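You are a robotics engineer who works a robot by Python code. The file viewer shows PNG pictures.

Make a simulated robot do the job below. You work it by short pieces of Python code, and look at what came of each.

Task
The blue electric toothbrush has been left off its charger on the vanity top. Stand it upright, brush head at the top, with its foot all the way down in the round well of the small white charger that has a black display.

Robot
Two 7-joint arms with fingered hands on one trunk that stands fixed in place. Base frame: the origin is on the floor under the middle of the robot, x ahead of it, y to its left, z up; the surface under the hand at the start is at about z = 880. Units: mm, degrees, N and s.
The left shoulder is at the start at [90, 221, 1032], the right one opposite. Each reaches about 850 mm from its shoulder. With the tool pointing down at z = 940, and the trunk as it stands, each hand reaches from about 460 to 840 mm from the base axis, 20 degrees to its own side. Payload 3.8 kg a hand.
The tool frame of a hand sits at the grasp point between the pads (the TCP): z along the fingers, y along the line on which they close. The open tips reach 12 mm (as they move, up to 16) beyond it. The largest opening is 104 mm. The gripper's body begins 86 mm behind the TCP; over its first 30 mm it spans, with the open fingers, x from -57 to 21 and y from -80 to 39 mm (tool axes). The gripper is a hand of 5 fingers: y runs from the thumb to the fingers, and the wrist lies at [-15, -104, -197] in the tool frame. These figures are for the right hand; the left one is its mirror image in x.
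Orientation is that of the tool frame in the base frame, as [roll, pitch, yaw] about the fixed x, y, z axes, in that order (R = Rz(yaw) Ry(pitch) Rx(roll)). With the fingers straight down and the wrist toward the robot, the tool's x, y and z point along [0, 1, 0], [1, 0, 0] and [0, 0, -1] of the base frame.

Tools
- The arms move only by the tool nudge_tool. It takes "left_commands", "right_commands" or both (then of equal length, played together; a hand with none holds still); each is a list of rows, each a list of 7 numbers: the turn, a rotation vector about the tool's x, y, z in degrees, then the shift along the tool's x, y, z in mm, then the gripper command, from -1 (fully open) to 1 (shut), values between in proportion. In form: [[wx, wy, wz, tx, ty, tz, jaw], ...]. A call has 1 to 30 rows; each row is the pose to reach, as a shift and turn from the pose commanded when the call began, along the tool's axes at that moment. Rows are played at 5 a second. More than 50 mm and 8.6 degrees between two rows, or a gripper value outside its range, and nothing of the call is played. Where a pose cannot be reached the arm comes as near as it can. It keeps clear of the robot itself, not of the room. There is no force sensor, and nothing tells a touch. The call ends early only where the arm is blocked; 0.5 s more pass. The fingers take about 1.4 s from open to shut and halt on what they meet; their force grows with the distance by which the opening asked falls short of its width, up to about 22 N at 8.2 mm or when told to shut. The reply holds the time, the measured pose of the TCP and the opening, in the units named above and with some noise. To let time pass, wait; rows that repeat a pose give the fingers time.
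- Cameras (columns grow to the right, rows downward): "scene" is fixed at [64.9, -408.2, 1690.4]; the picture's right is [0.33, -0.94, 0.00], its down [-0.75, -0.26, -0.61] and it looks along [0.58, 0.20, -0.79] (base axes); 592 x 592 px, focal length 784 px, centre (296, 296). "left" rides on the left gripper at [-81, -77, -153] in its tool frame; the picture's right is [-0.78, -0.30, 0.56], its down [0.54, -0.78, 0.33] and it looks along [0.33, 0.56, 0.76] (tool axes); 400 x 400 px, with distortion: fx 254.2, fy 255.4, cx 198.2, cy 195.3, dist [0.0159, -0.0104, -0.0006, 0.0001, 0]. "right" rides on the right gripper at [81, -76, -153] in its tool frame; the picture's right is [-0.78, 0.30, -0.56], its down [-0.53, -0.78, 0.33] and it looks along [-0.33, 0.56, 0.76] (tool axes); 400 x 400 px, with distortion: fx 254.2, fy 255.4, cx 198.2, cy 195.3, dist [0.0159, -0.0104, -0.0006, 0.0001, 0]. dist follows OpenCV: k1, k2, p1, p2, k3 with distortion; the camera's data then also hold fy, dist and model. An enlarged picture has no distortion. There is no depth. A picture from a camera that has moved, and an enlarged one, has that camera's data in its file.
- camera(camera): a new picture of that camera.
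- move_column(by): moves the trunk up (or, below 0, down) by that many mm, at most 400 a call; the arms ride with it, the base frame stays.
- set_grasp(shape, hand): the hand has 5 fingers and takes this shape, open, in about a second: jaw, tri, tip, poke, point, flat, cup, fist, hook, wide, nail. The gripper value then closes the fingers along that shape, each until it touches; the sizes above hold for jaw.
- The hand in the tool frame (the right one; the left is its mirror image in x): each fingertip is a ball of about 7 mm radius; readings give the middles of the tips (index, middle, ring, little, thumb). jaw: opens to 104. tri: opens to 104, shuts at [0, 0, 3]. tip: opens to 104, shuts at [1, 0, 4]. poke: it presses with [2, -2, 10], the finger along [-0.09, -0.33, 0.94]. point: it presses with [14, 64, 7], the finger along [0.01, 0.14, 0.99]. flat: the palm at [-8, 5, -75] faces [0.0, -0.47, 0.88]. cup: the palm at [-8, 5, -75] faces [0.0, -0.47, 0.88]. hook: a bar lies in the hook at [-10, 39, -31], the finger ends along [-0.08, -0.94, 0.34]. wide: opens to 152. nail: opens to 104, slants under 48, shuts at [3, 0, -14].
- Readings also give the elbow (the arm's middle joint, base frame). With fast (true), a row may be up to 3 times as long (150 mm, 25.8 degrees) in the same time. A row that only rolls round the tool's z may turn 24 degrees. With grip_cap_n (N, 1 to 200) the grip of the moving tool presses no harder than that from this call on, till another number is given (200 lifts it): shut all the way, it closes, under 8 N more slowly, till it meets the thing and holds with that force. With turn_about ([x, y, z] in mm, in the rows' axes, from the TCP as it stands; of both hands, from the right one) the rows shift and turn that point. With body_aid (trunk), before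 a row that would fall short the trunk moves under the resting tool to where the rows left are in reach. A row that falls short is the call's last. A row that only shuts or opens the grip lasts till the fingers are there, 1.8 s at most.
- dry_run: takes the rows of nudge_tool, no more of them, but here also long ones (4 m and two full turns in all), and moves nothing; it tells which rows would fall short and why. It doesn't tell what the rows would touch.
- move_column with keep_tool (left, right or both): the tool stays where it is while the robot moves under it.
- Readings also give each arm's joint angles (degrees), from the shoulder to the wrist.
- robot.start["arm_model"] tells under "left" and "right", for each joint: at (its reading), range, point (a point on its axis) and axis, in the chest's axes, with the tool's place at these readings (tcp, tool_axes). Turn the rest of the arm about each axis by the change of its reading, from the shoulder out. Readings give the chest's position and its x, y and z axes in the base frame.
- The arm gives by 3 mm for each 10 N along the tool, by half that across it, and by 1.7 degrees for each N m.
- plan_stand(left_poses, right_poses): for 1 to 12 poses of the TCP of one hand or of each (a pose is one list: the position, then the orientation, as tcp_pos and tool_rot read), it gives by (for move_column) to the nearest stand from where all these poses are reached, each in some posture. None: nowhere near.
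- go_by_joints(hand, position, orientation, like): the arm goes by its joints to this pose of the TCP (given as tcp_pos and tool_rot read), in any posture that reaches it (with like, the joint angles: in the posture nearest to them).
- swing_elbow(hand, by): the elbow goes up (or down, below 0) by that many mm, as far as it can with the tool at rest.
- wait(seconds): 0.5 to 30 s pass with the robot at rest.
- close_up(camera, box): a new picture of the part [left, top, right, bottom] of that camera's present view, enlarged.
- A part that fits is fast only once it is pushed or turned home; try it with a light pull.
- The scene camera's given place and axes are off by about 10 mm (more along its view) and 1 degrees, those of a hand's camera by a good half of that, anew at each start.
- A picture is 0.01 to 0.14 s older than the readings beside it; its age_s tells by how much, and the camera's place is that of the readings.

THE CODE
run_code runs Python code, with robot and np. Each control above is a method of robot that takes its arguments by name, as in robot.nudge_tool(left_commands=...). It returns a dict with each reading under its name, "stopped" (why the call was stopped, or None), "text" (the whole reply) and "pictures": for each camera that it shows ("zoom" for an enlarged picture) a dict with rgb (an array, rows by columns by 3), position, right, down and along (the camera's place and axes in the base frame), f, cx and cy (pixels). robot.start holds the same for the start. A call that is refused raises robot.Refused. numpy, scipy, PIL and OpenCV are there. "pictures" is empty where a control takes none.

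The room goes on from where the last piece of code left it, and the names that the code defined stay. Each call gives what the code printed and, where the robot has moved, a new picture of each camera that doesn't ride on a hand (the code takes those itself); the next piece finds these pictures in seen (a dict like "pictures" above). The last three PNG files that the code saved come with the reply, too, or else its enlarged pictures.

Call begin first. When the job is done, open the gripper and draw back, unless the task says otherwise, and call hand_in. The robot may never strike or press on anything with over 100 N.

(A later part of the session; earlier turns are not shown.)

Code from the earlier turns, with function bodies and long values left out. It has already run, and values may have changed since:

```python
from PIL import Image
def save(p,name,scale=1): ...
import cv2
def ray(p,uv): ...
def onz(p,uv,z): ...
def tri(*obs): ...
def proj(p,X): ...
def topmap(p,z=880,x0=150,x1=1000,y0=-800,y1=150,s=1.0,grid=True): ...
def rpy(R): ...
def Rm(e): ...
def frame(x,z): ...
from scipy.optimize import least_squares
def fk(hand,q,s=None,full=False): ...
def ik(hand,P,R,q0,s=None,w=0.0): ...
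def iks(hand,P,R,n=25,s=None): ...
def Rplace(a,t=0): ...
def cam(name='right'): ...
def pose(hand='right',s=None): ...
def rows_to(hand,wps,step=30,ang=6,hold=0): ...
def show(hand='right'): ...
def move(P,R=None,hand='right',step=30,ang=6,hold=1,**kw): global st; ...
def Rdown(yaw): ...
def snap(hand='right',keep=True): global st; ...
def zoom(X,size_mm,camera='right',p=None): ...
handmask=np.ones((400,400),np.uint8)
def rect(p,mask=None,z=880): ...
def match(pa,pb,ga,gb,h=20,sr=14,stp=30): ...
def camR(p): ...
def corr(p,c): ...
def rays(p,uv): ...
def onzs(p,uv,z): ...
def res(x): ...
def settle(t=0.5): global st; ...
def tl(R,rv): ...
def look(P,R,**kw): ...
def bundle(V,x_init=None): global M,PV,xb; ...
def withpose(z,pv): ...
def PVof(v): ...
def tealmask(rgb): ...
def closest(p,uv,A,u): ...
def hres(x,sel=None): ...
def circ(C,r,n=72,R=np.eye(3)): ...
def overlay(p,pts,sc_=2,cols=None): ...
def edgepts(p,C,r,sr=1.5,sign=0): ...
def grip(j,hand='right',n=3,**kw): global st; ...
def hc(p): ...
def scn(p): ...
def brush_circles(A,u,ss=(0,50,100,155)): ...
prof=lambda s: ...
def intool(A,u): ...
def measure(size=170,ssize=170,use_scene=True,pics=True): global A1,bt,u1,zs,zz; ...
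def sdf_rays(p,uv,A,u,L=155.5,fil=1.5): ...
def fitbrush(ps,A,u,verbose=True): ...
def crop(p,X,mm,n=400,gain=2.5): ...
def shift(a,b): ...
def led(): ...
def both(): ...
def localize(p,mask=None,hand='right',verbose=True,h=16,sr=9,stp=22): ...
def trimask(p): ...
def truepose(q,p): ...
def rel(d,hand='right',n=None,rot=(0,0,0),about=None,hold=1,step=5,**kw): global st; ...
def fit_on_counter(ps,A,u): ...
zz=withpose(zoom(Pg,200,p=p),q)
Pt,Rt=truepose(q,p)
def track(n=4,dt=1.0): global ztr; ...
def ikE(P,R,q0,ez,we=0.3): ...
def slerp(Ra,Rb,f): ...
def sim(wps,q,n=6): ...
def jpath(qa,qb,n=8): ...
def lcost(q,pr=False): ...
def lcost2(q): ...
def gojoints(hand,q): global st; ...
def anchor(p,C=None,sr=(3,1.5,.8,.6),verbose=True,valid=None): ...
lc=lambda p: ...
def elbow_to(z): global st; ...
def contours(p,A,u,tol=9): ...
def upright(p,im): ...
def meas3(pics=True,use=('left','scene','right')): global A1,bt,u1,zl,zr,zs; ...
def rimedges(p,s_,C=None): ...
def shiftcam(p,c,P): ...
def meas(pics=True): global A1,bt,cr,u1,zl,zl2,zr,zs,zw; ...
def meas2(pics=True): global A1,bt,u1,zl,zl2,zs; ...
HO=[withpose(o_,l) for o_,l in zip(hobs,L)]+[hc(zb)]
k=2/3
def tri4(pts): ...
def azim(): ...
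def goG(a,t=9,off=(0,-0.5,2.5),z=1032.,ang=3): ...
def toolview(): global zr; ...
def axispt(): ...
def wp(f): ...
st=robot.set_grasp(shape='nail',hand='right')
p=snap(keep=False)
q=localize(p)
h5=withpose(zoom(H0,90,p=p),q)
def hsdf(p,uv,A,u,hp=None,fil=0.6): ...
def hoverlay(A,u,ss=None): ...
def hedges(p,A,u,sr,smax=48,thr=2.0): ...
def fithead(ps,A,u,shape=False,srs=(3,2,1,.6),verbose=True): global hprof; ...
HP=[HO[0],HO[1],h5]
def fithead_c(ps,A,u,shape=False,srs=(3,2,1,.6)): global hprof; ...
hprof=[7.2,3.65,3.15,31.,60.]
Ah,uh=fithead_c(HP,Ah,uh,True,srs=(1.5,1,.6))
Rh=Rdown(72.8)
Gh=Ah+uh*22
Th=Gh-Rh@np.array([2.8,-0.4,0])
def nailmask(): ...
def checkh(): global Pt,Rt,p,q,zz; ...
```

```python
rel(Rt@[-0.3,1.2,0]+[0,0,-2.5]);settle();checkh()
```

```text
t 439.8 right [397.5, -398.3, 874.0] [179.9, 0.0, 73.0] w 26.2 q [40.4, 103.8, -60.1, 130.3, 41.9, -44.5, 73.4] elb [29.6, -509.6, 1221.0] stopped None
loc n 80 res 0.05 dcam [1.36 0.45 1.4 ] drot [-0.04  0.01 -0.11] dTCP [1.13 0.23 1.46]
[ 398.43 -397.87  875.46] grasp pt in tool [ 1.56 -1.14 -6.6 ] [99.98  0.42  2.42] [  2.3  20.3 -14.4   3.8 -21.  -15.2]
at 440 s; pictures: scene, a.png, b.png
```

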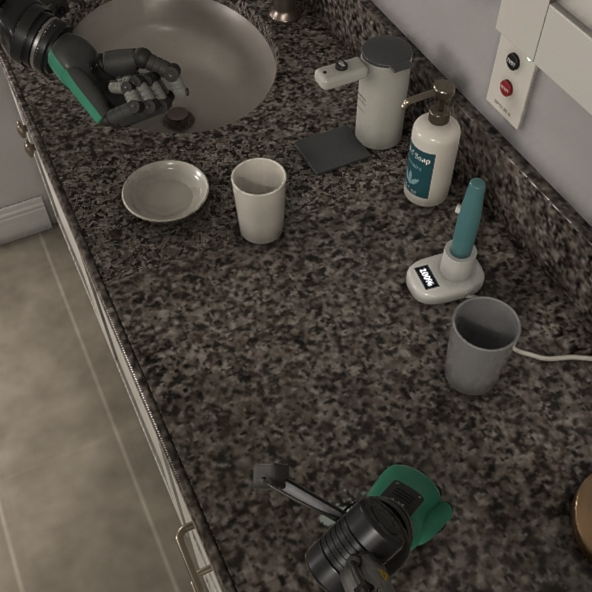

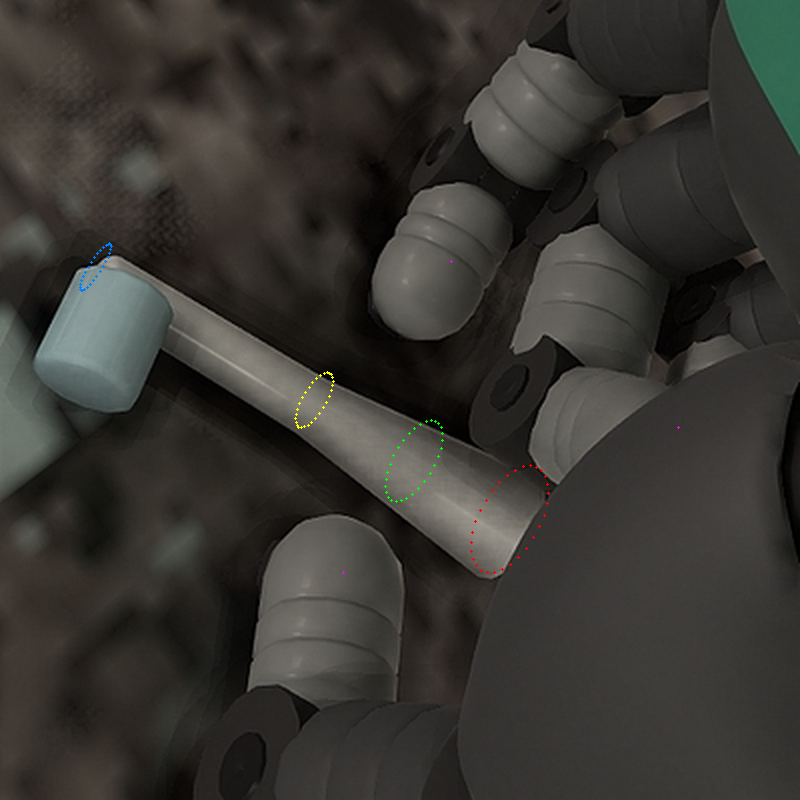

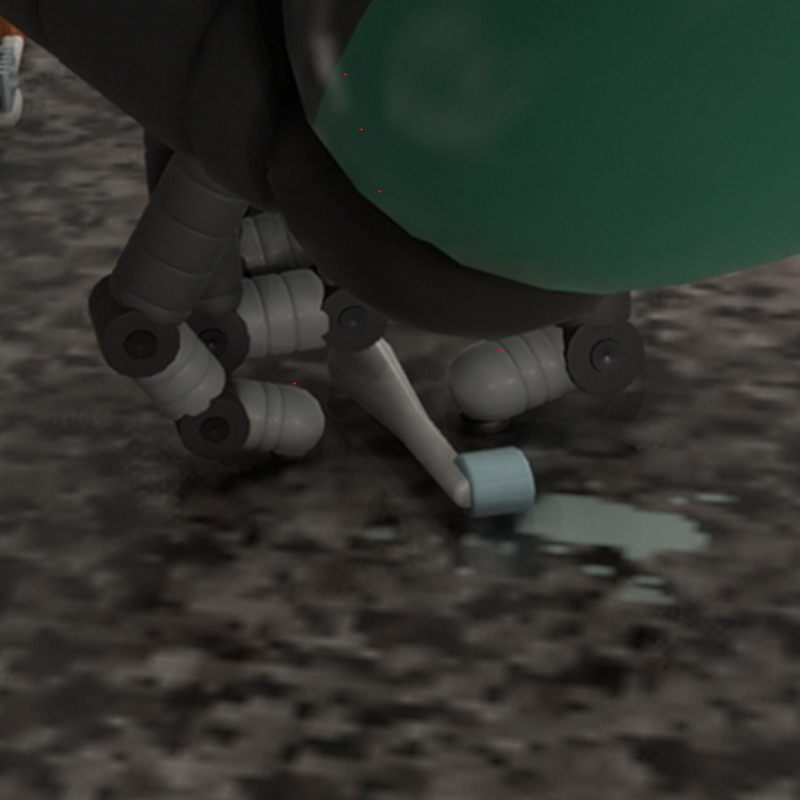

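```python
z0=Pt[2];rel([0,0,-2.0]);settle();checkh()
if z0-Pt[2]>1.4:
    z0=Pt[2];rel([0,0,-2.0]);settle();checkh()
grip(1.0,n=4,grip_cap_n=5);checkh()
```

```text
t 441.0 right [397.6, -398.5, 872.4] [179.9, 0.3, 73.0] w 26.0 q [40.3, 103.4, -60.0, 130.1, 41.9, -45.1, 73.2] elb [31.8, -511.3, 1218.9] stopped None
loc n 77 res 0.04 dcam [ 1.7  -0.27  0.68] drot [ 0.04 -0.05  0.01] dTCP [ 1.87 -0.17  0.65]
[ 399.47 -398.47  873.05] grasp pt in tool [ 1.79 -2.31 -9.01] [99.99  0.64  2.07] [  2.3  20.3 -14.4   1.7 -20.4 -15.1]
t 442.0 right [397.8, -398.4, 872.2] [179.7, 0.3, 73.0] w 26.3 q [40.3, 103.3, -60.0, 130.0, 41.5, -44.9, 73.4] elb [31.8, -511.3, 1218.9] stopped None
loc n 79 res 0.05 dcam [ 1.84  0.4  -1.13] drot [ 0.01  0.   -0.03] dTCP [ 1.8   0.4  -1.17]
[ 399.4  -397.9   871.33] grasp pt in tool [  1.25  -2.03 -10.73] [99.98  0.56  2.  ] [  2.3  20.3 -14.4   1.7 -20.4 -15.1]
1.0 7.8 [[4.2, 10.4, -14.5], [-9.1, -3.7, -47.1], [-25.3, -6.5, -54.2], [-36.2, -7.7, -62.3], [1.7, -11.6, -15.3]] None
loc n 78 res 0.04 dcam [ 0.82 -0.25  0.31] drot [-0.02 -0.02 -0.02] dTCP [ 0.84 -0.31  0.34]
[ 401.44 -399.41  873.94] grasp pt in tool [ 2.1  -4.42 -8.16] [99.98  0.41  1.96] [  4.2  10.4 -14.5   1.7 -11.6 -15.3]
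at 444 s; pictures: scene, a.png, b.png
```

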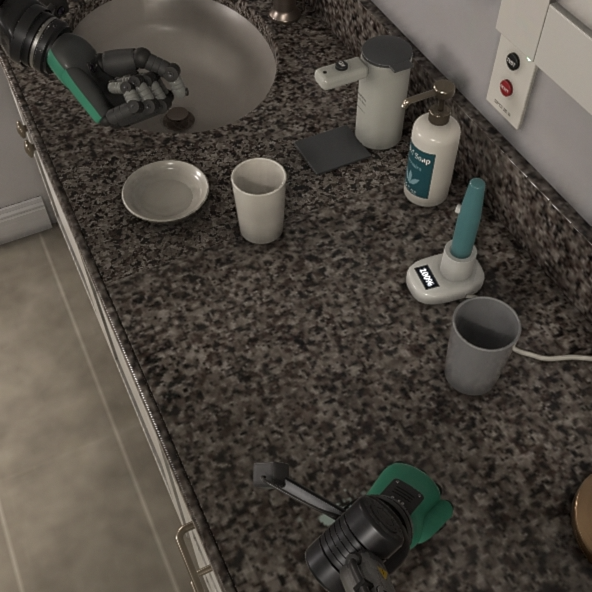

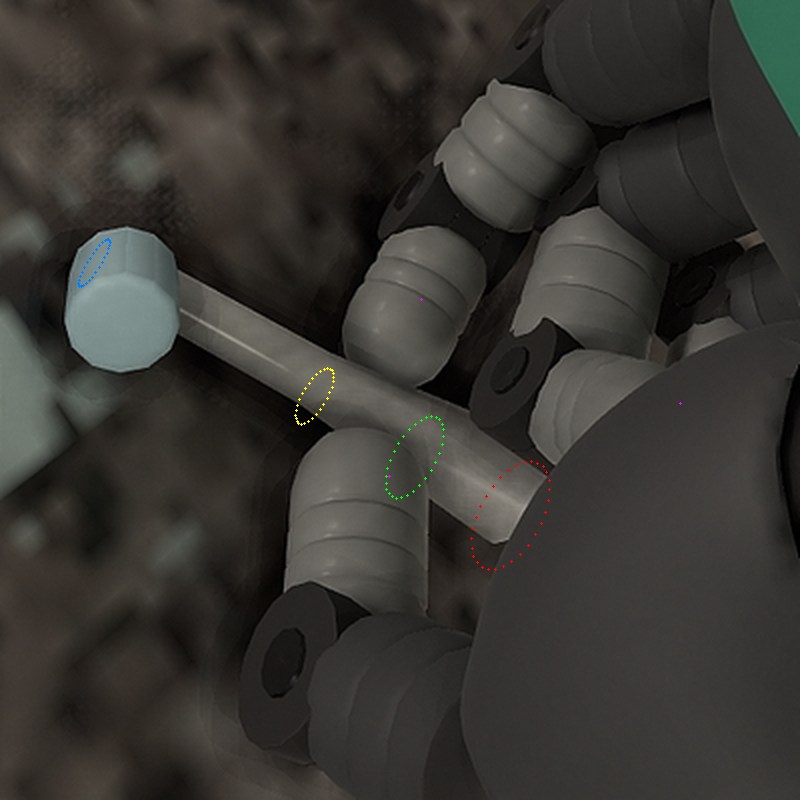

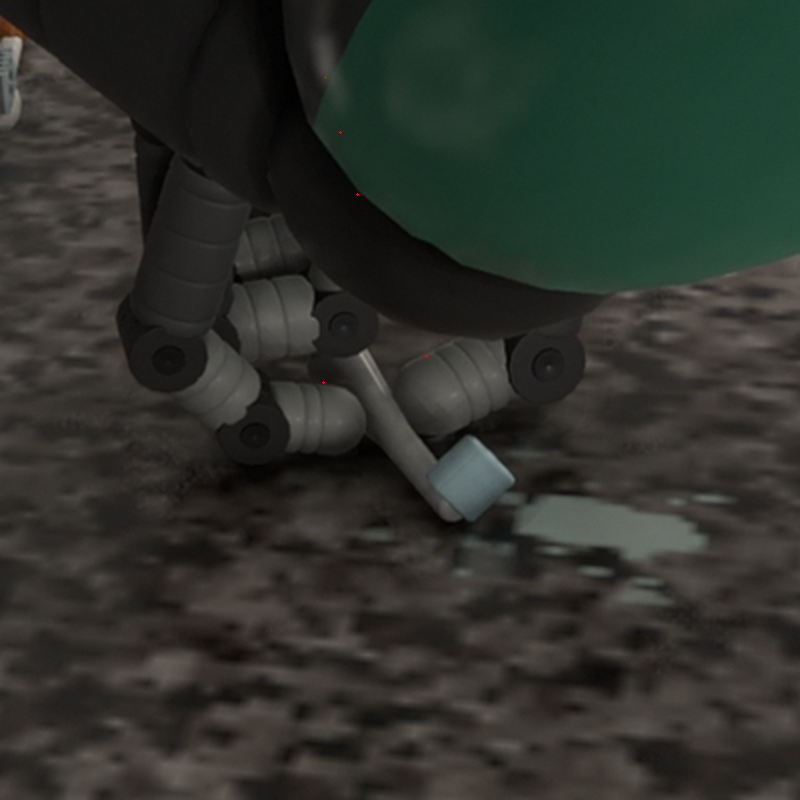

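```python
rel([0,0,16],step=8);ims=[]
for i in range(4):
    settle(0.5 if i==0 else 2.5);z=hc(robot.close_up(camera='right',box=[125,185,245,305])['pictures']['zoom']);ims.append(z['rgb']);print(st['t'],st['right_grip_width'],np.array(st['right_fingertips'])[[0,4]].ravel())
save(np.vstack([np.hstack(ims[:2]),np.hstack(ims[2:])]),'a.png')
pl=lc(snap('left',keep=False));zl=lc(zoom(Gh+[0,0,10],90,'left',p=pl));save(np.array(Image.fromarray(overlay(zl,[],2)).rotate(180)),'b.png')
```

```text
t 444.9 right [397.1, -398.6, 885.1] [-179.9, 0.4, 73.1] w 5.5 q [40.9, 104.9, -58.7, 131.0, 44.8, -45.4, 71.6] elb [26.8, -511.4, 1226.1] stopped None
445.4 5.6 [  4.2   9.6 -13.9   1.7 -11.6 -15.3]
447.9 5.6 [  4.2   9.6 -13.9   1.7 -11.6 -15.3]
450.4 5.6 [  4.2   9.6 -13.9   1.7 -11.6 -15.3]
452.9 5.6 [  4.2   9.6 -13.9   1.7 -11.6 -15.3]
at 453 s; pictures: scene, a.png, b.png
```

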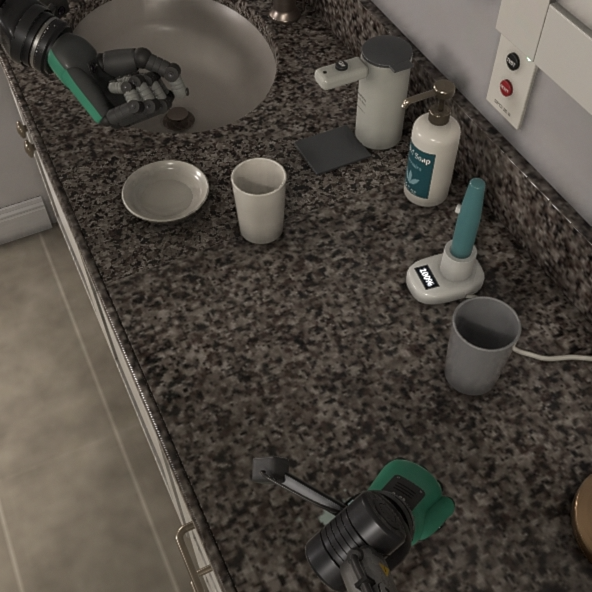

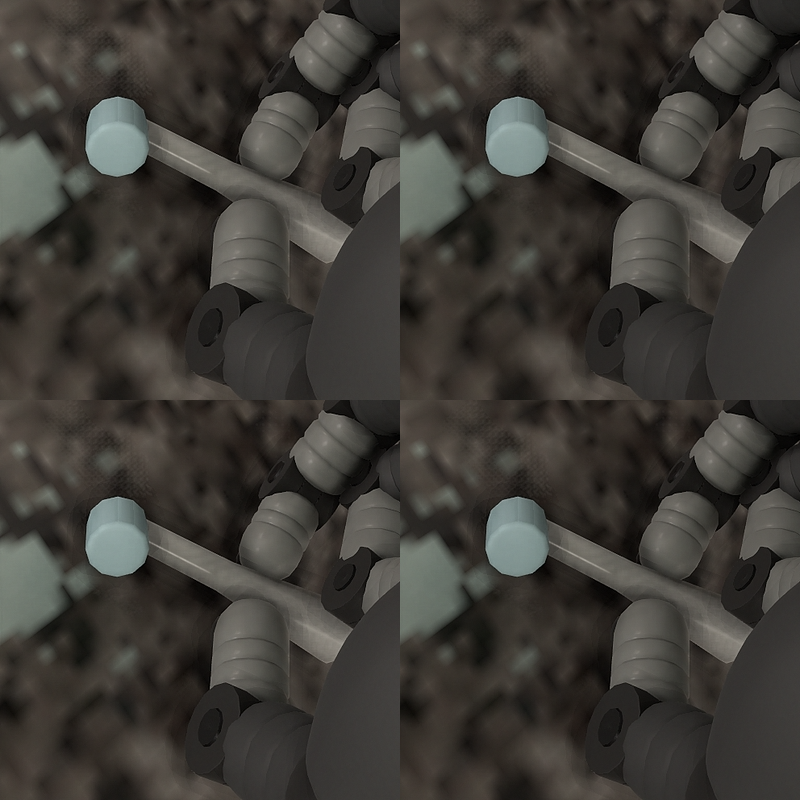

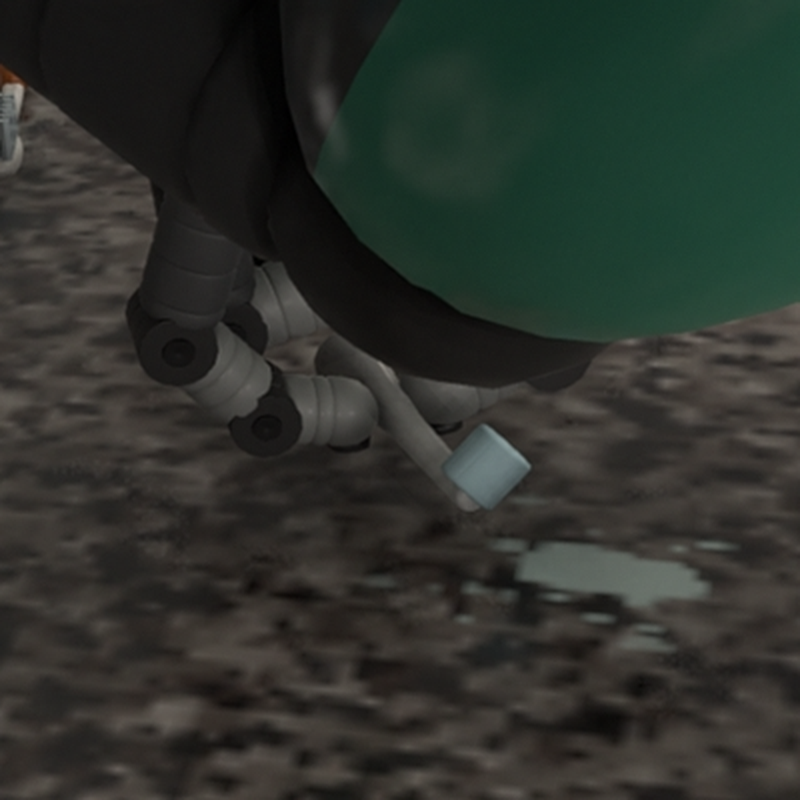

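```python
rel([0,0,-11.5],step=4);grip(0.5,n=3);rel([0,0,4]);settle(1.5)
p=snap(keep=False);q=localize(p,nailmask());zz=withpose(zoom(Gh+[0,0,5],90,p=p),q)
Ah,uh=fithead_c([zz],Ah,uh,srs=(5,3,2,1,.6));Gh=Ah+uh*21;print(Ah,np.degrees(np.arctan2(uh[1],uh[0])));checkh()
```

```text
t 454.1 right [398.9, -399.1, 872.8] [-179.9, 0.4, 73.1] w 5.9 q [40.2, 103.6, -59.8, 130.3, 42.2, -45.0, 73.1] elb [29.2, -511.7, 1223.3] stopped None
0.5 26.2 [[2.5, 19.8, -13.9], [-8.8, -3.8, -47.2], [-25.1, -7.7, -55.2], [-36.2, -8.2, -62.5], [2.3, -20.1, -14.6]] None
t 456.6 right [396.8, -398.5, 876.4] [-179.9, 0.4, 73.1] w 26.2 q [40.3, 104.3, -59.4, 130.6, 43.0, -45.0, 72.7] elb [25.5, -509.3, 1221.4] stopped None
loc n 81 res 0.05 dcam [0.98 0.28 0.96] drot [-0.03 -0.04  0.04] dTCP [1.17 0.24 1.05]
n [102] med 0.04
[ 393.45 -417.55  882.6 ] 78.03961854994515
loc n 81 res 0.05 dcam [0.98 0.3  0.96] drot [-0.03 -0.04  0.04] dTCP [1.17 0.25 1.06]
[ 398.07 -398.05  877.26] grasp pt in tool [ 0.88 -0.56 -4.82] [99.62 -8.53  1.78] [  2.5  19.8 -13.9   1.6 -20.9 -14.7]
at 458 s; pictures: scene, a.png, b.png
```

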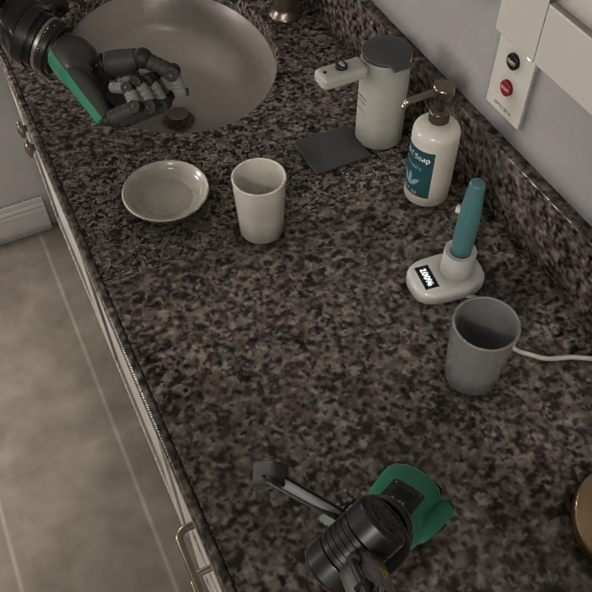

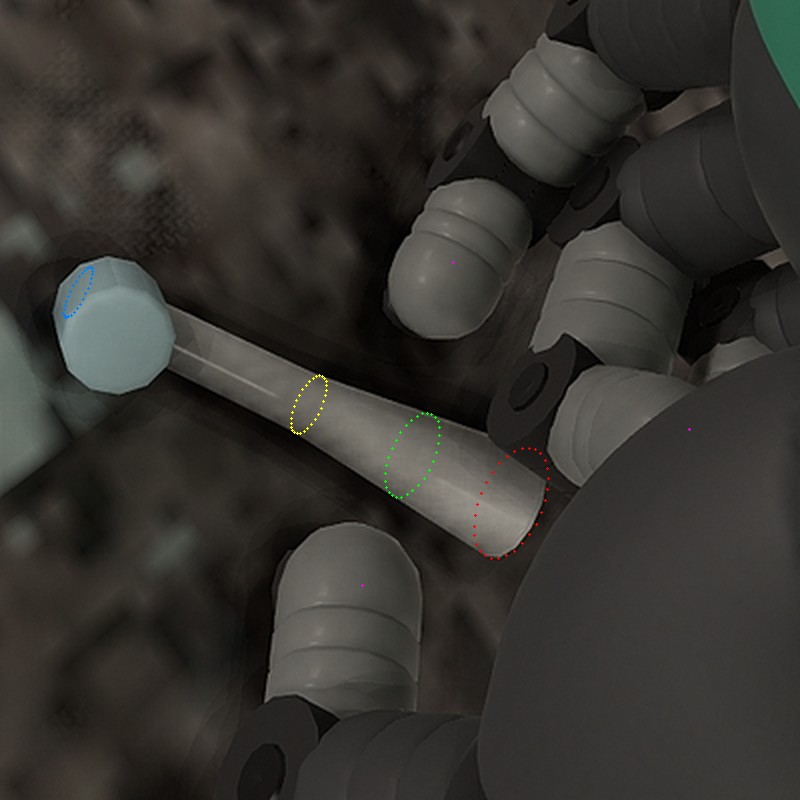

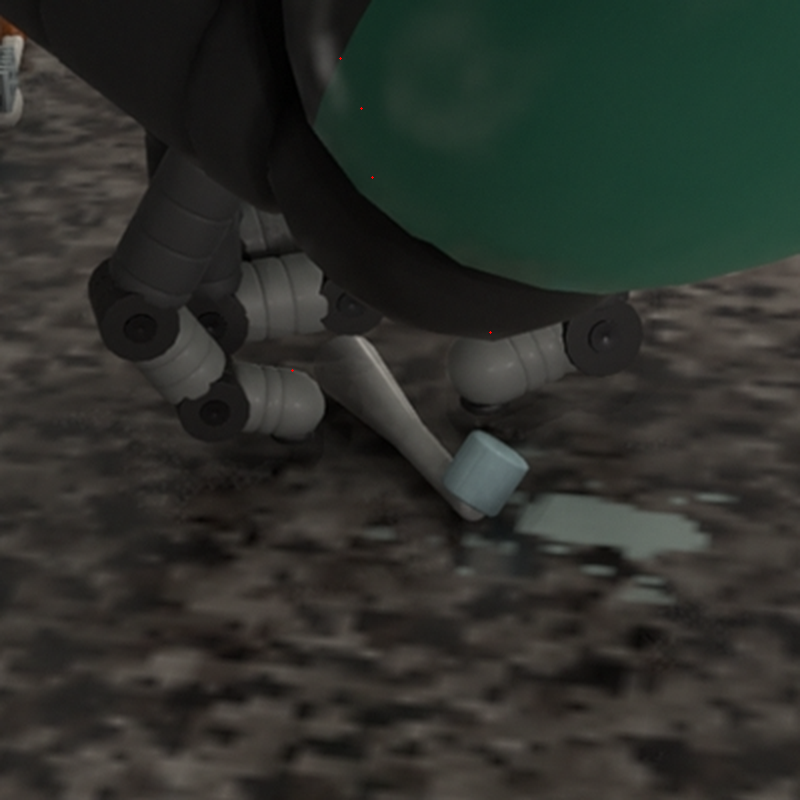

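```python
grip(0.38,n=2)
g=Rt.T@(Gh-Pt);rel(Rt@[g[0]-2.8,g[1]-4.0,0],rot=[0,0,4.5]);settle();checkh()
g=Rt.T@(Gh-Pt);rel(Rt@[0,(g[1]-4.0)*.7,0]+[0,0,872.6-Pt[2]]);settle();checkh()
grip(1.0,n=4,grip_cap_n=5);checkh()
```

```text
0.38 31.5 [[1.3, 23.4, -14.0], [-9.6, -3.5, -46.8], [-25.1, -7.7, -55.2], [-37.0, -8.1, -62.1], [2.7, -23.9, -15.3]] None
t 459.8 right [391.5, -399.7, 876.6] [180.0, 0.4, 77.3] w 31.6 q [39.7, 106.5, -59.9, 130.7, 44.5, -40.2, 68.3] elb [21.1, -508.9, 1232.2] stopped None
loc n 81 res 0.05 dcam [1.5  0.79 0.97] drot [-0.   -0.05  0.03] dTCP [1.69 0.82 1.01]
[ 393.19 -398.88  877.51] grasp pt in tool [ 2.81  4.1  -4.58] [99.97 -1.25  1.81] [  1.3  23.4 -14.    2.7 -23.9 -15.3]
t 460.8 right [392.5, -399.6, 872.9] [180.0, 0.4, 77.3] w 31.5 q [39.5, 105.7, -60.2, 130.2, 43.7, -40.2, 68.7] elb [24.4, -508.0, 1231.2] stopped None
loc n 80 res 0.04 dcam [1.07 0.3  0.41] drot [ 0.1  -0.09  0.02] dTCP [1.34 0.59 0.32]
[ 393.74 -399.01  873.32] grasp pt in tool [ 2.8   3.53 -8.77] [99.98 -1.25  2.01] [  1.3  23.4 -14.    2.7 -23.9 -15.3]
1.0 5.0 [[3.6, 8.3, -13.7], [-7.8, -2.7, -52.8], [-24.8, -6.7, -61.7], [-35.7, -6.4, -67.6], [3.3, -12.2, -14.6]] None
loc n 81 res 0.04 dcam [1.04 0.23 0.47] drot [ 0.1  -0.09  0.02] dTCP [1.31 0.52 0.37]
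[ 393.51 -398.88  873.27] grasp pt in tool [ 2.73  3.78 -8.82] [99.98 -1.25  2.  ] [  3.6   8.3 -13.7   3.3 -12.2 -14.6]
at 463 s; pictures: scene, a.png, b.png
```

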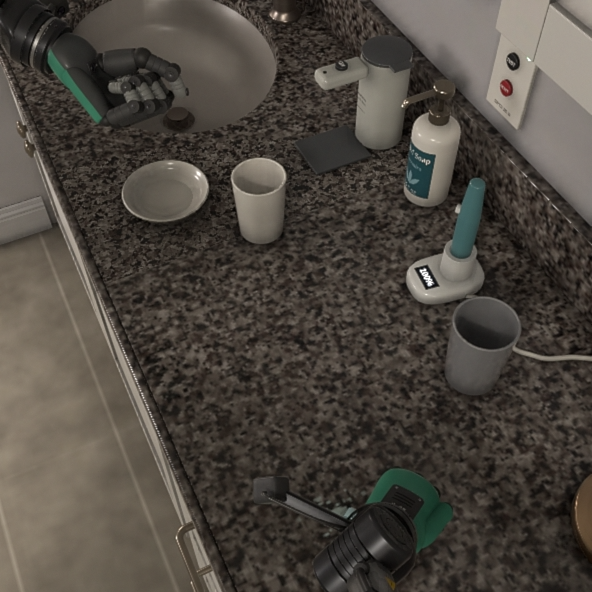

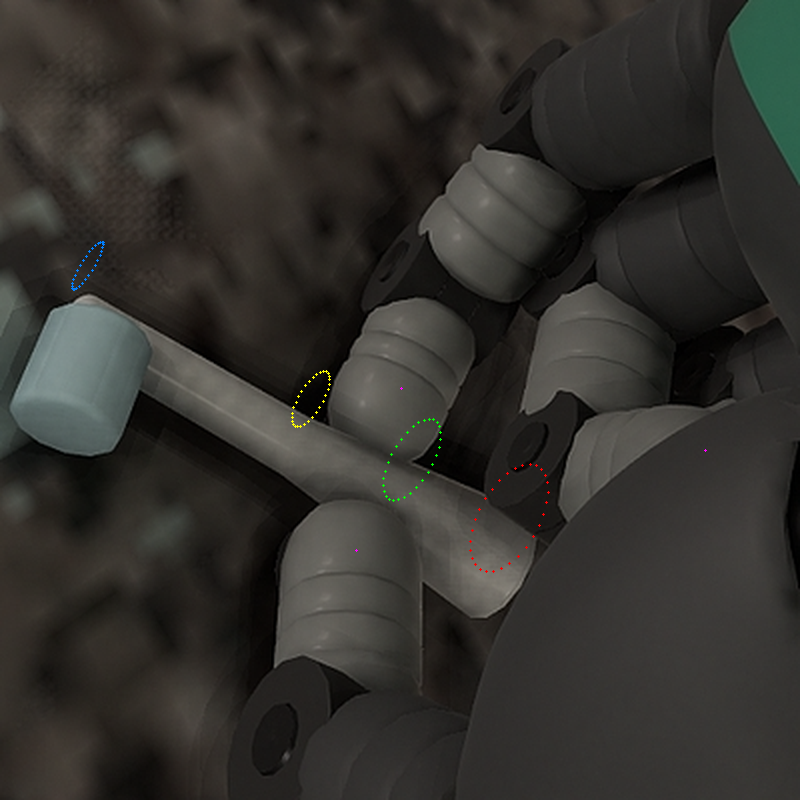

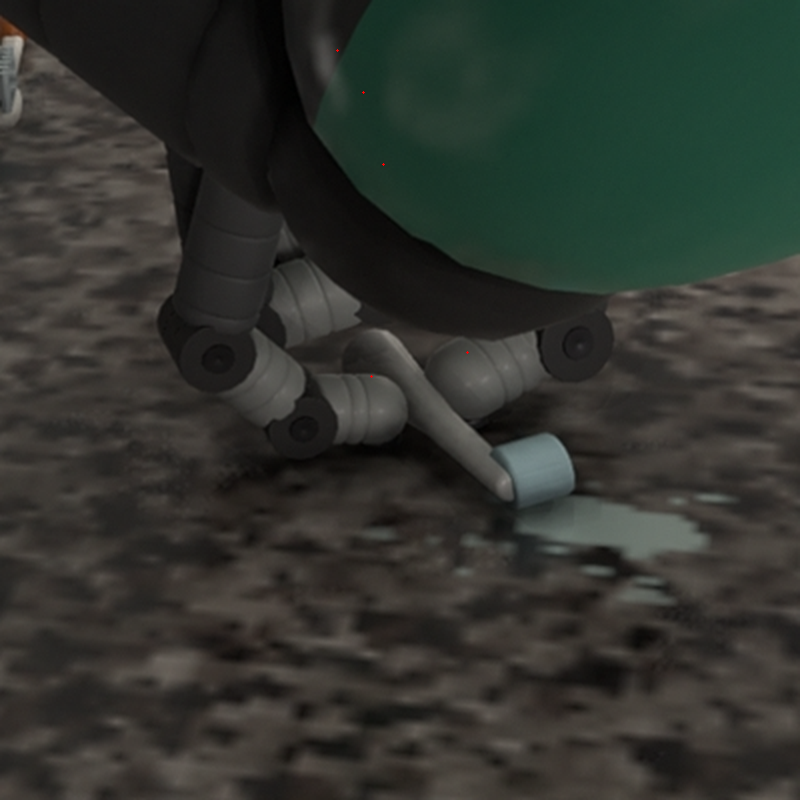

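```python
ims=[]
def peek():
    z=hc(robot.close_up(camera='right',box=[125,185,245,305])['pictures']['zoom']);ims.append(z['rgb']);print('   ',st['right_grip_width'],np.array(st['right_fingertips'])[[0,4]].ravel())
    n=ims[-6:]+[np.zeros_like(ims[0])]*(6-len(ims[-6:]));save(np.vstack([np.hstack(n[:3]),np.hstack(n[3:])]),'a.png');return z
rel([0,0,16],step=8);settle();peek();settle(3);peek()
if st['right_grip_width']>2.5:
    move([430,-370,940],Rdown(85),step=10,ang=4);peek()
    move([470,-320,985],Rdown(115),step=15,ang=4);peek()
```

```text
t 464.2 right [392.3, -400.4, 888.6] [180.0, 0.4, 77.3] w 4.9 q [40.1, 107.4, -58.4, 131.3, 47.3, -40.8, 66.7] elb [20.2, -506.3, 1236.1] stopped None
    4.9 [  3.6   8.3 -13.7   3.3 -12.2 -14.6]
    3.9 [  4.2   7.5 -12.8   1.5 -12.9 -15.3]
t 469.6 right [430.0, -366.6, 940.0] [-179.9, 0.0, 85.2] w 3.9 q [42.0, 101.5, -46.9, 128.5, 62.7, -48.0, 49.5] elb [36.9, -513.1, 1216.6] stopped None
    3.9 [  4.2   7.5 -12.8   1.5 -12.9 -15.3]
t 471.6 right [469.3, -323.1, 985.5] [179.7, -0.1, 115.0] w 4.4 q [46.2, 87.7, -37.8, 117.3, 86.7, -55.3, 4.4] elb [77.8, -512.2, 1168.3] stopped None
    4.4 [  3.9   6.9 -13.2   1.5 -12.9 -15.3]
at 472 s; pictures: scene, a.png
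```

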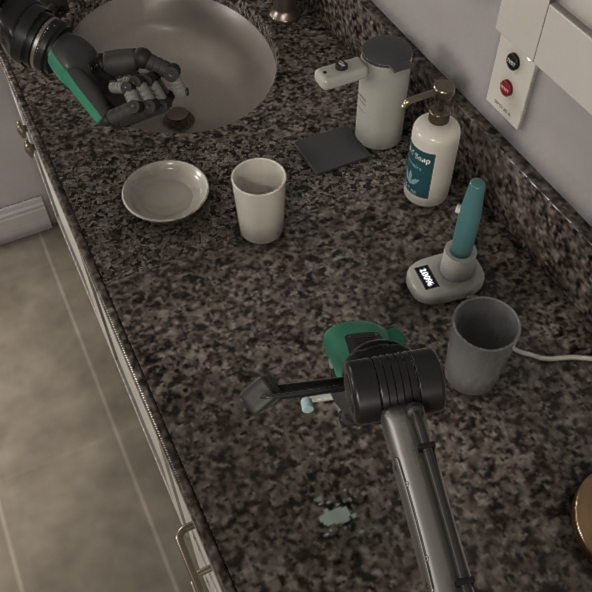

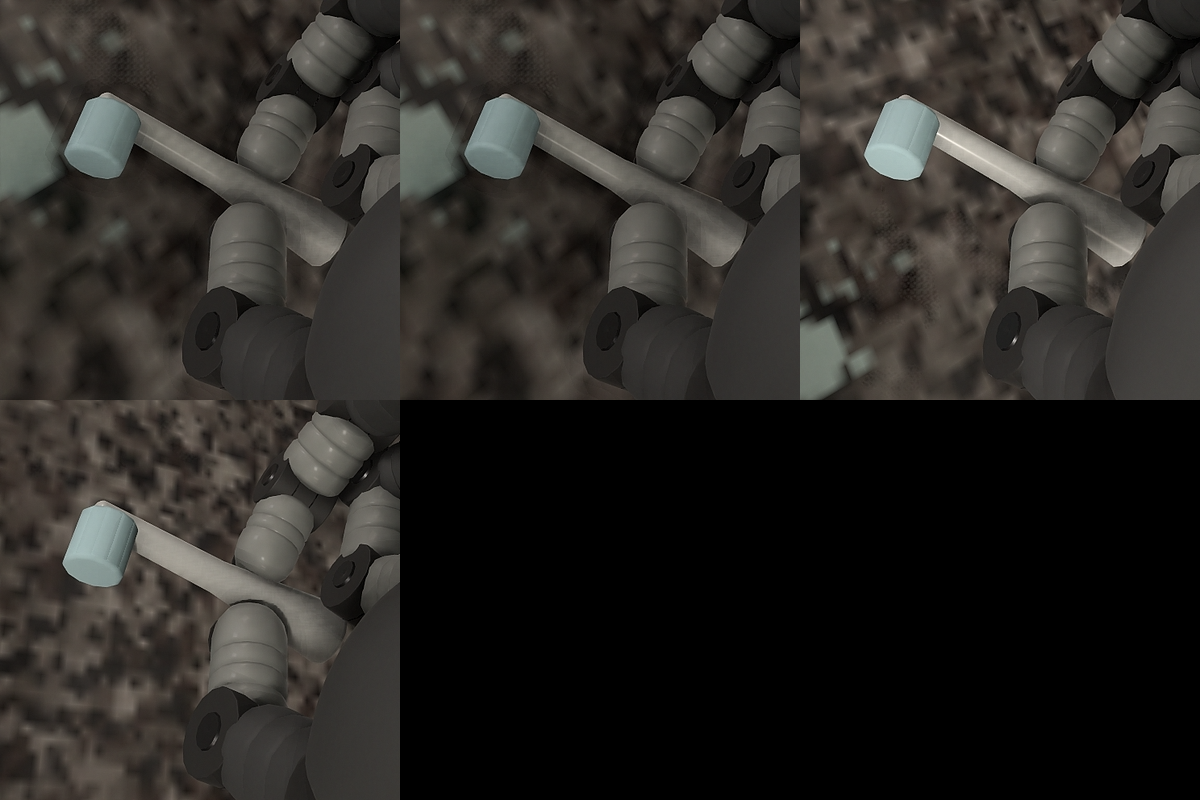

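```python
move(*wp(1/6),step=20,ang=4);elbow_to(1120);peek()
qn=np.array(st['right_joint angles']);qt=qn.copy();qt[5]=25;jpath(qn,qt,4)
```

```text
t 473.7 right [527.4, -288.7, 1032.5] [150.8, -7.1, 124.0] w 4.4 q [42.7, 89.4, -40.0, 111.8, 122.0, -24.9, -29.6] elb [70.3, -512.8, 1171.9] stopped None
t 475.4 right [526.6, -285.5, 1031.3] [150.9, -7.3, 124.0] w 4.4 q [8.1, 78.9, 0.5, 111.7, 107.5, -33.6, -21.7] elb [74.0, -507.9, 1121.8] stopped None
    4.4 [  3.9   6.9 -13.2   1.5 -12.9 -15.3]
[  8.  79.   0. 112. 108. -34. -22.] tcp [ 529. -285. 1033.] elb [  76. -506. 1121.] wr [ 390. -415. 1151.] x [-0.56  0.82  0.12] z [ 0.34  0.36 -0.87]
[  8.  79.   0. 112. 108. -19. -22.] tcp [ 563. -294. 1077.] elb [  76. -506. 1121.] wr [ 390. -415. 1151.] x [-0.48  0.87  0.1 ] z [ 0.55  0.39 -0.74]
[  8.  79.   0. 112. 108.  -4. -22.] tcp [ 587. -311. 1126.] elb [  76. -506. 1121.] wr [ 390. -415. 1151.] x [-0.4   0.91  0.09] z [ 0.73  0.37 -0.57]
[  8.  79.   0. 112. 108.  10. -22.] tcp [ 597. -334. 1177.] elb [  76. -506. 1121.] wr [ 390. -415. 1151.] x [-0.31  0.95  0.1 ] z [ 0.87  0.33 -0.37]
[  8.  79.   0. 112. 108.  25. -22.] tcp [ 595. -363. 1226.] elb [  76. -506. 1121.] wr [ 390. -415. 1151.] x [-0.22  0.96  0.14] z [ 0.96  0.24 -0.15]
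at 475 s; pictures: scene, a.png
```

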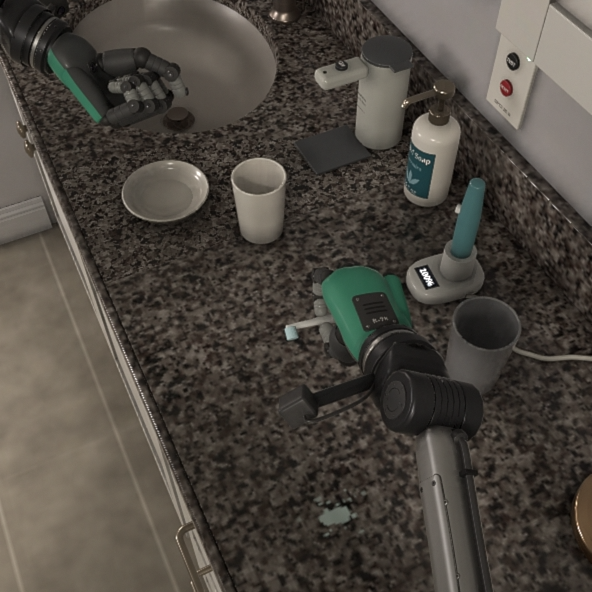

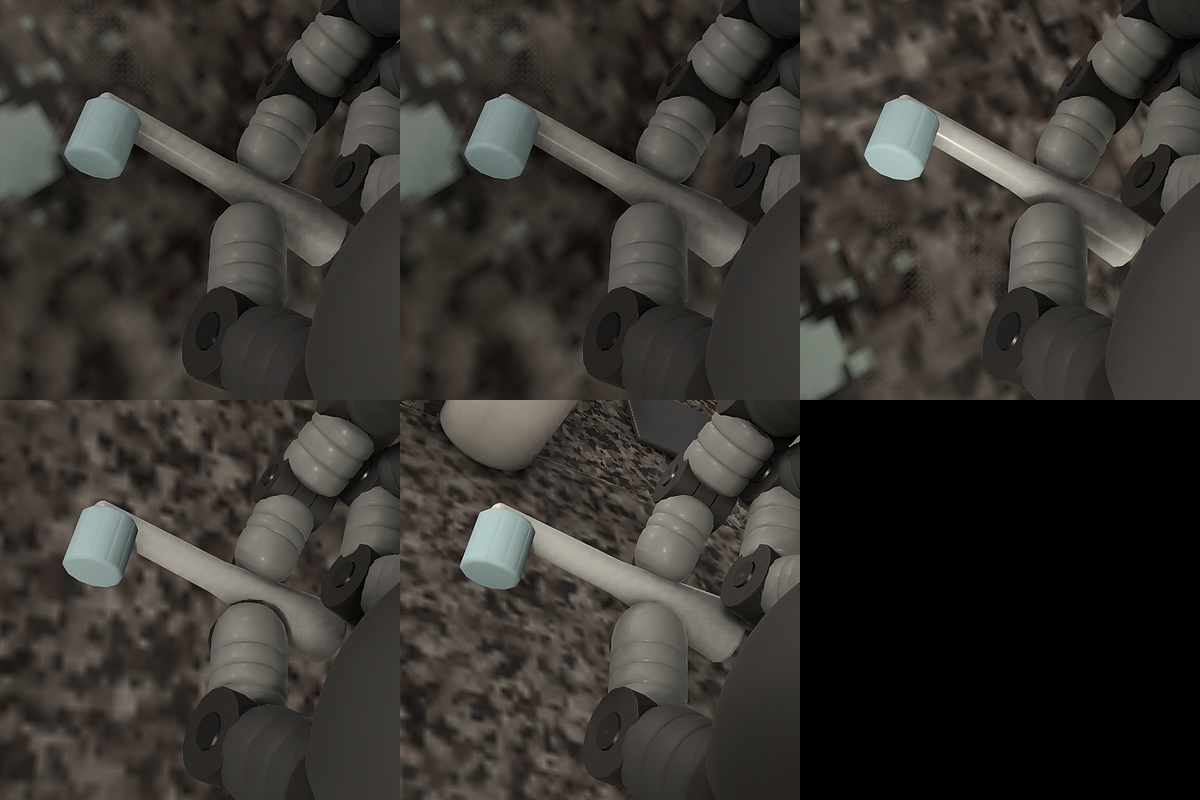

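```python
move(*wp(2/6),step=25,ang=5);peek()
if 70<st['right_joint angles'][4]<160:
    move(*wp(3/6),step=25,ang=5);peek()
```

```text
t 477.6 right [592.4, -309.0, 1089.2] [126.4, -21.3, 111.5] w 4.5 q [15.5, 78.5, -13.1, 109.1, 99.5, 0.3, -0.1] elb [78.4, -505.7, 1120.0] stopped None
    4.5 [  3.9   6.9 -13.2   1.5 -12.9 -15.3]
t 479.6 right [628.8, -348.4, 1120.1] [106.9, -40.4, 103.3] w 2.9 q [27.3, 72.2, -28.1, 107.3, 128.5, 29.4, -17.1] elb [104.5, -495.7, 1092.3] stopped None
    2.9 [  4.2   6.6 -12.4   3.3 -13.2 -15.1]
at 480 s; pictures: scene, a.png
```

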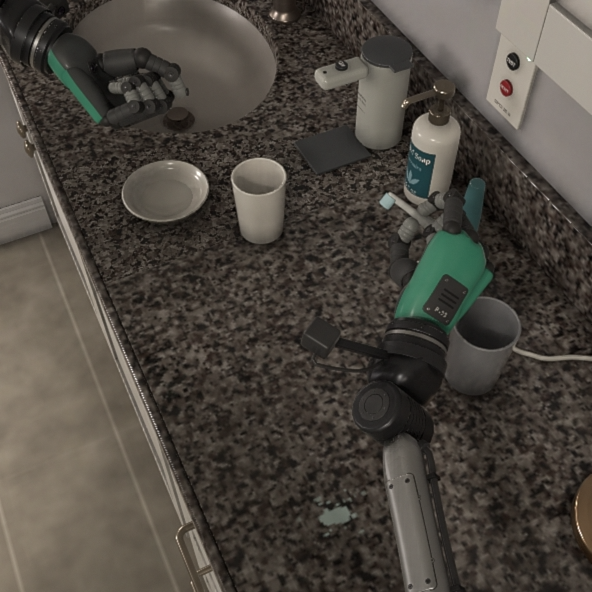

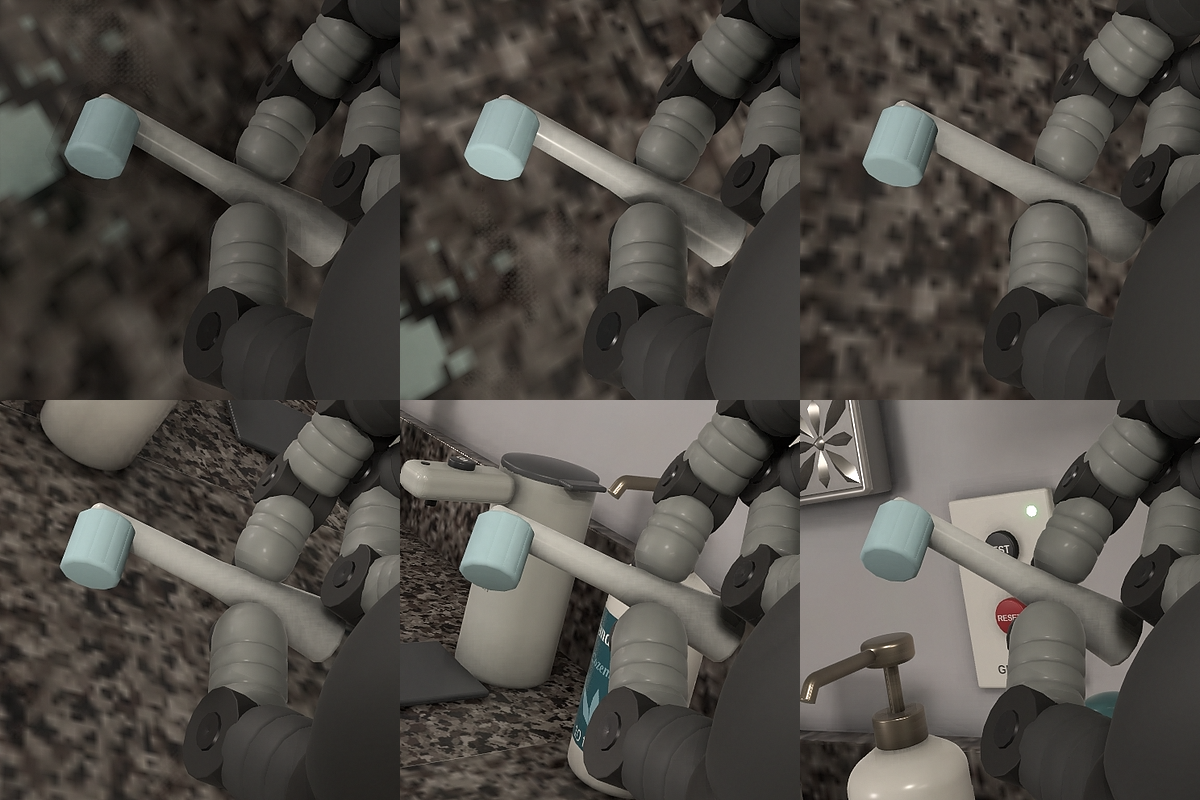

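```python
elbow_to(1060);move(*wp(4/6),step=25,ang=5);elbow_to(1030)
move([670,-375,1110],Rplace(-15,0),step=25,ang=4);settle();peek()
pl=lc(snap('left',keep=False));zl=lc(zoom([752,-396,985],180,'left',p=pl));zs=scn(zoom([752,-396,990],160,'scene'))
A1,u1=fitbrush([zl,zs],np.array([753,-396,896.2]),np.array([0,0,1.]));print(A1,u1*100,'top',A1+u1*155.5)
save(upright(zl,overlay(zl,brush_circles(A1,u1),2)),'b.png');save(overlay(zs,brush_circles(A1,u1),1),'c.png')
```

```text
t 480.6 right [628.8, -347.4, 1118.7] [106.6, -40.5, 103.6] w 3.8 q [19.6, 65.1, -16.0, 107.3, 130.9, 24.1, -26.3] elb [102.1, -483.2, 1057.2] stopped None
t 482.3 right [645.2, -378.8, 1122.1] [90.7, -59.8, 99.2] w 3.9 q [24.4, 49.0, -17.3, 104.8, 132.3, 44.7, -27.5] elb [128.1, -435.2, 995.6] stopped None
t 483.2 right [645.4, -378.8, 1122.1] [90.7, -59.8, 99.1] w 4.5 q [29.0, 56.0, -26.1, 104.7, 133.9, 49.7, -21.0] elb [132.2, -455.7, 1027.3] stopped None
t 485.5 right [669.5, -374.4, 1109.7] [76.5, -89.8, 88.4] w 4.6 q [43.4, 27.8, -26.4, 92.7, 135.5, 80.0, -24.5] elb [222.2, -345.4, 977.8] stopped None
    4.6 [  4.6   6.4 -13.4   2.9 -12.7 -15. ]
n [255, 201] med 0.16
[ 752.1  -395.89  896.2 ] [  0.73   0.4  100.  ] top [ 753.23 -395.28 1051.7 ]
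at 486 s; pictures: scene, a.png, b.png, c.png
```

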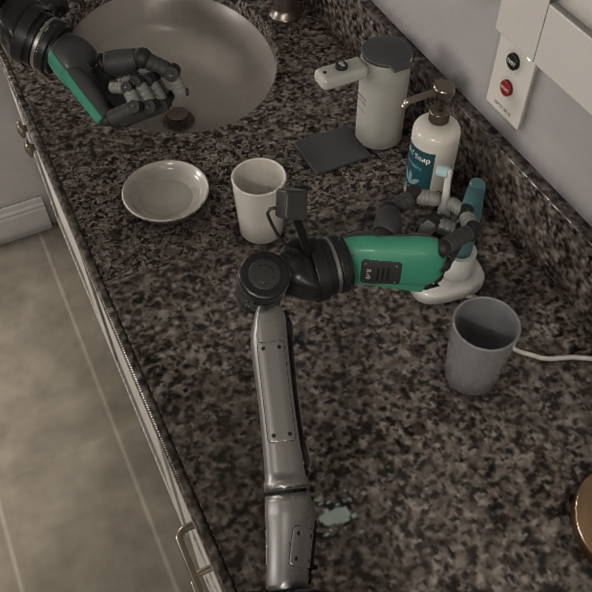

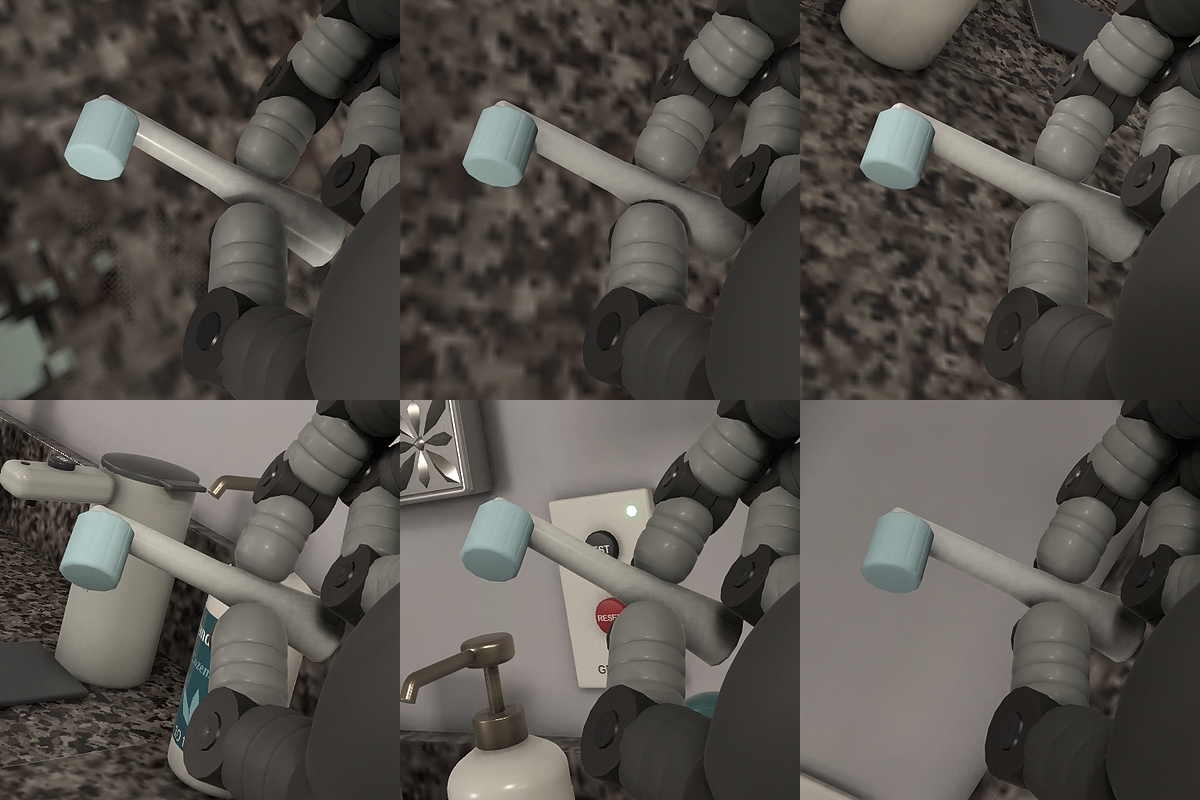

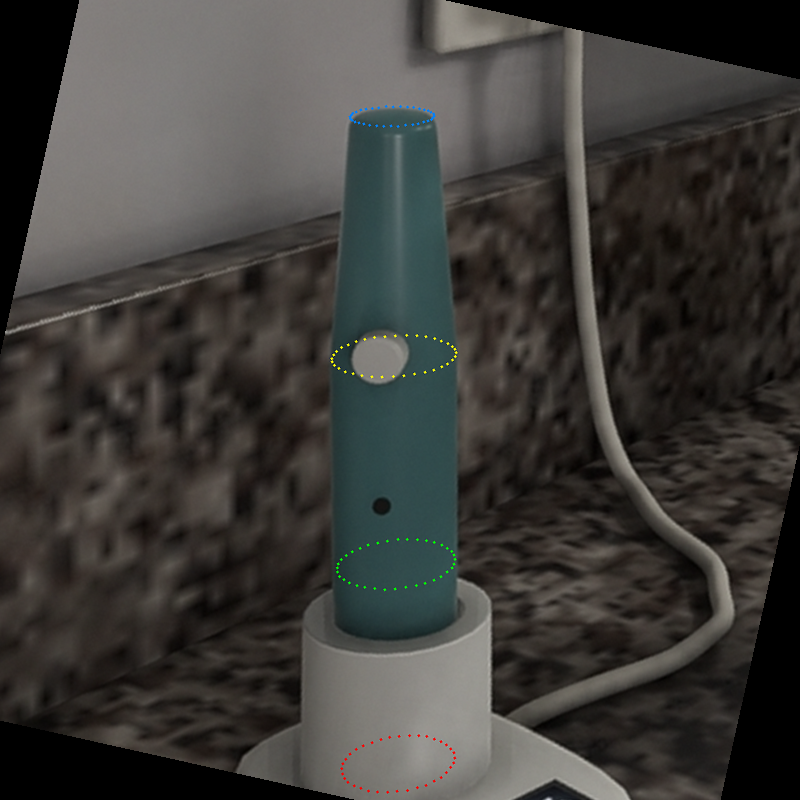

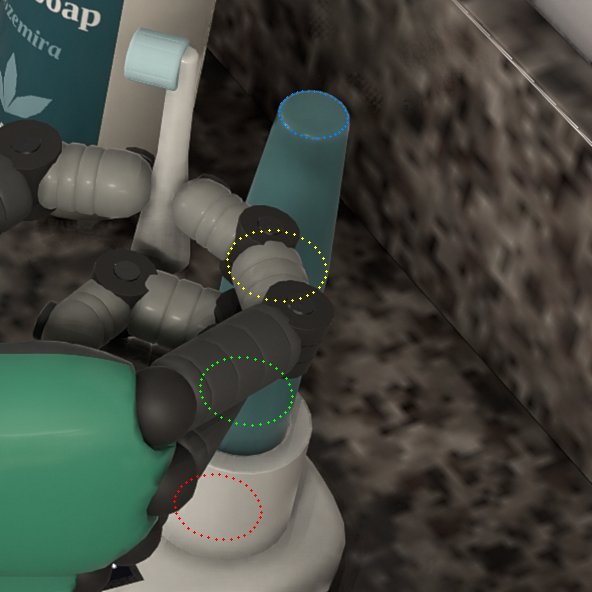

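```python
Ahd,uhd=A1.copy(),u1.copy();Top=Ahd+uhd*155.5
Rq=Rplace(-18,0);elbow_to(1005)
move(Top+[0,0,50]-Rq@np.array([0,-3,-10.]),Rq,step=12);settle()
def hpics():
    global zl,zs,zr
    C=Top+[0,0,28]
    zl=lc(zoom(C,125,'left',p=lc(snap('left',keep=False))));zs=scn(zoom(C,105,'scene'));zr=hc(robot.close_up(camera='right',box=[125,185,255,315])['pictures']['zoom'])
hpics();save(overlay(zl,[],2),'a.png');save(zs,'b.png');save(overlay(zr,[],2),'c.png')
```

```text
t 487.0 right [669.5, -374.2, 1109.7] [50.0, -89.6, 115.0] w 4.6 q [48.0, 34.3, -35.2, 92.8, 142.0, 84.5, -19.4] elb [225.7, -368.8, 1001.7] stopped None
t 489.3 right [762.5, -401.5, 1101.0] [-5.3, -89.9, 167.5] w 4.6 q [63.6, 22.0, -37.6, 57.4, 136.9, 71.4, -11.3] elb [291.6, -315.3, 1046.9] stopped None
at 490 s; pictures: scene, a.png, b.png, c.png
```

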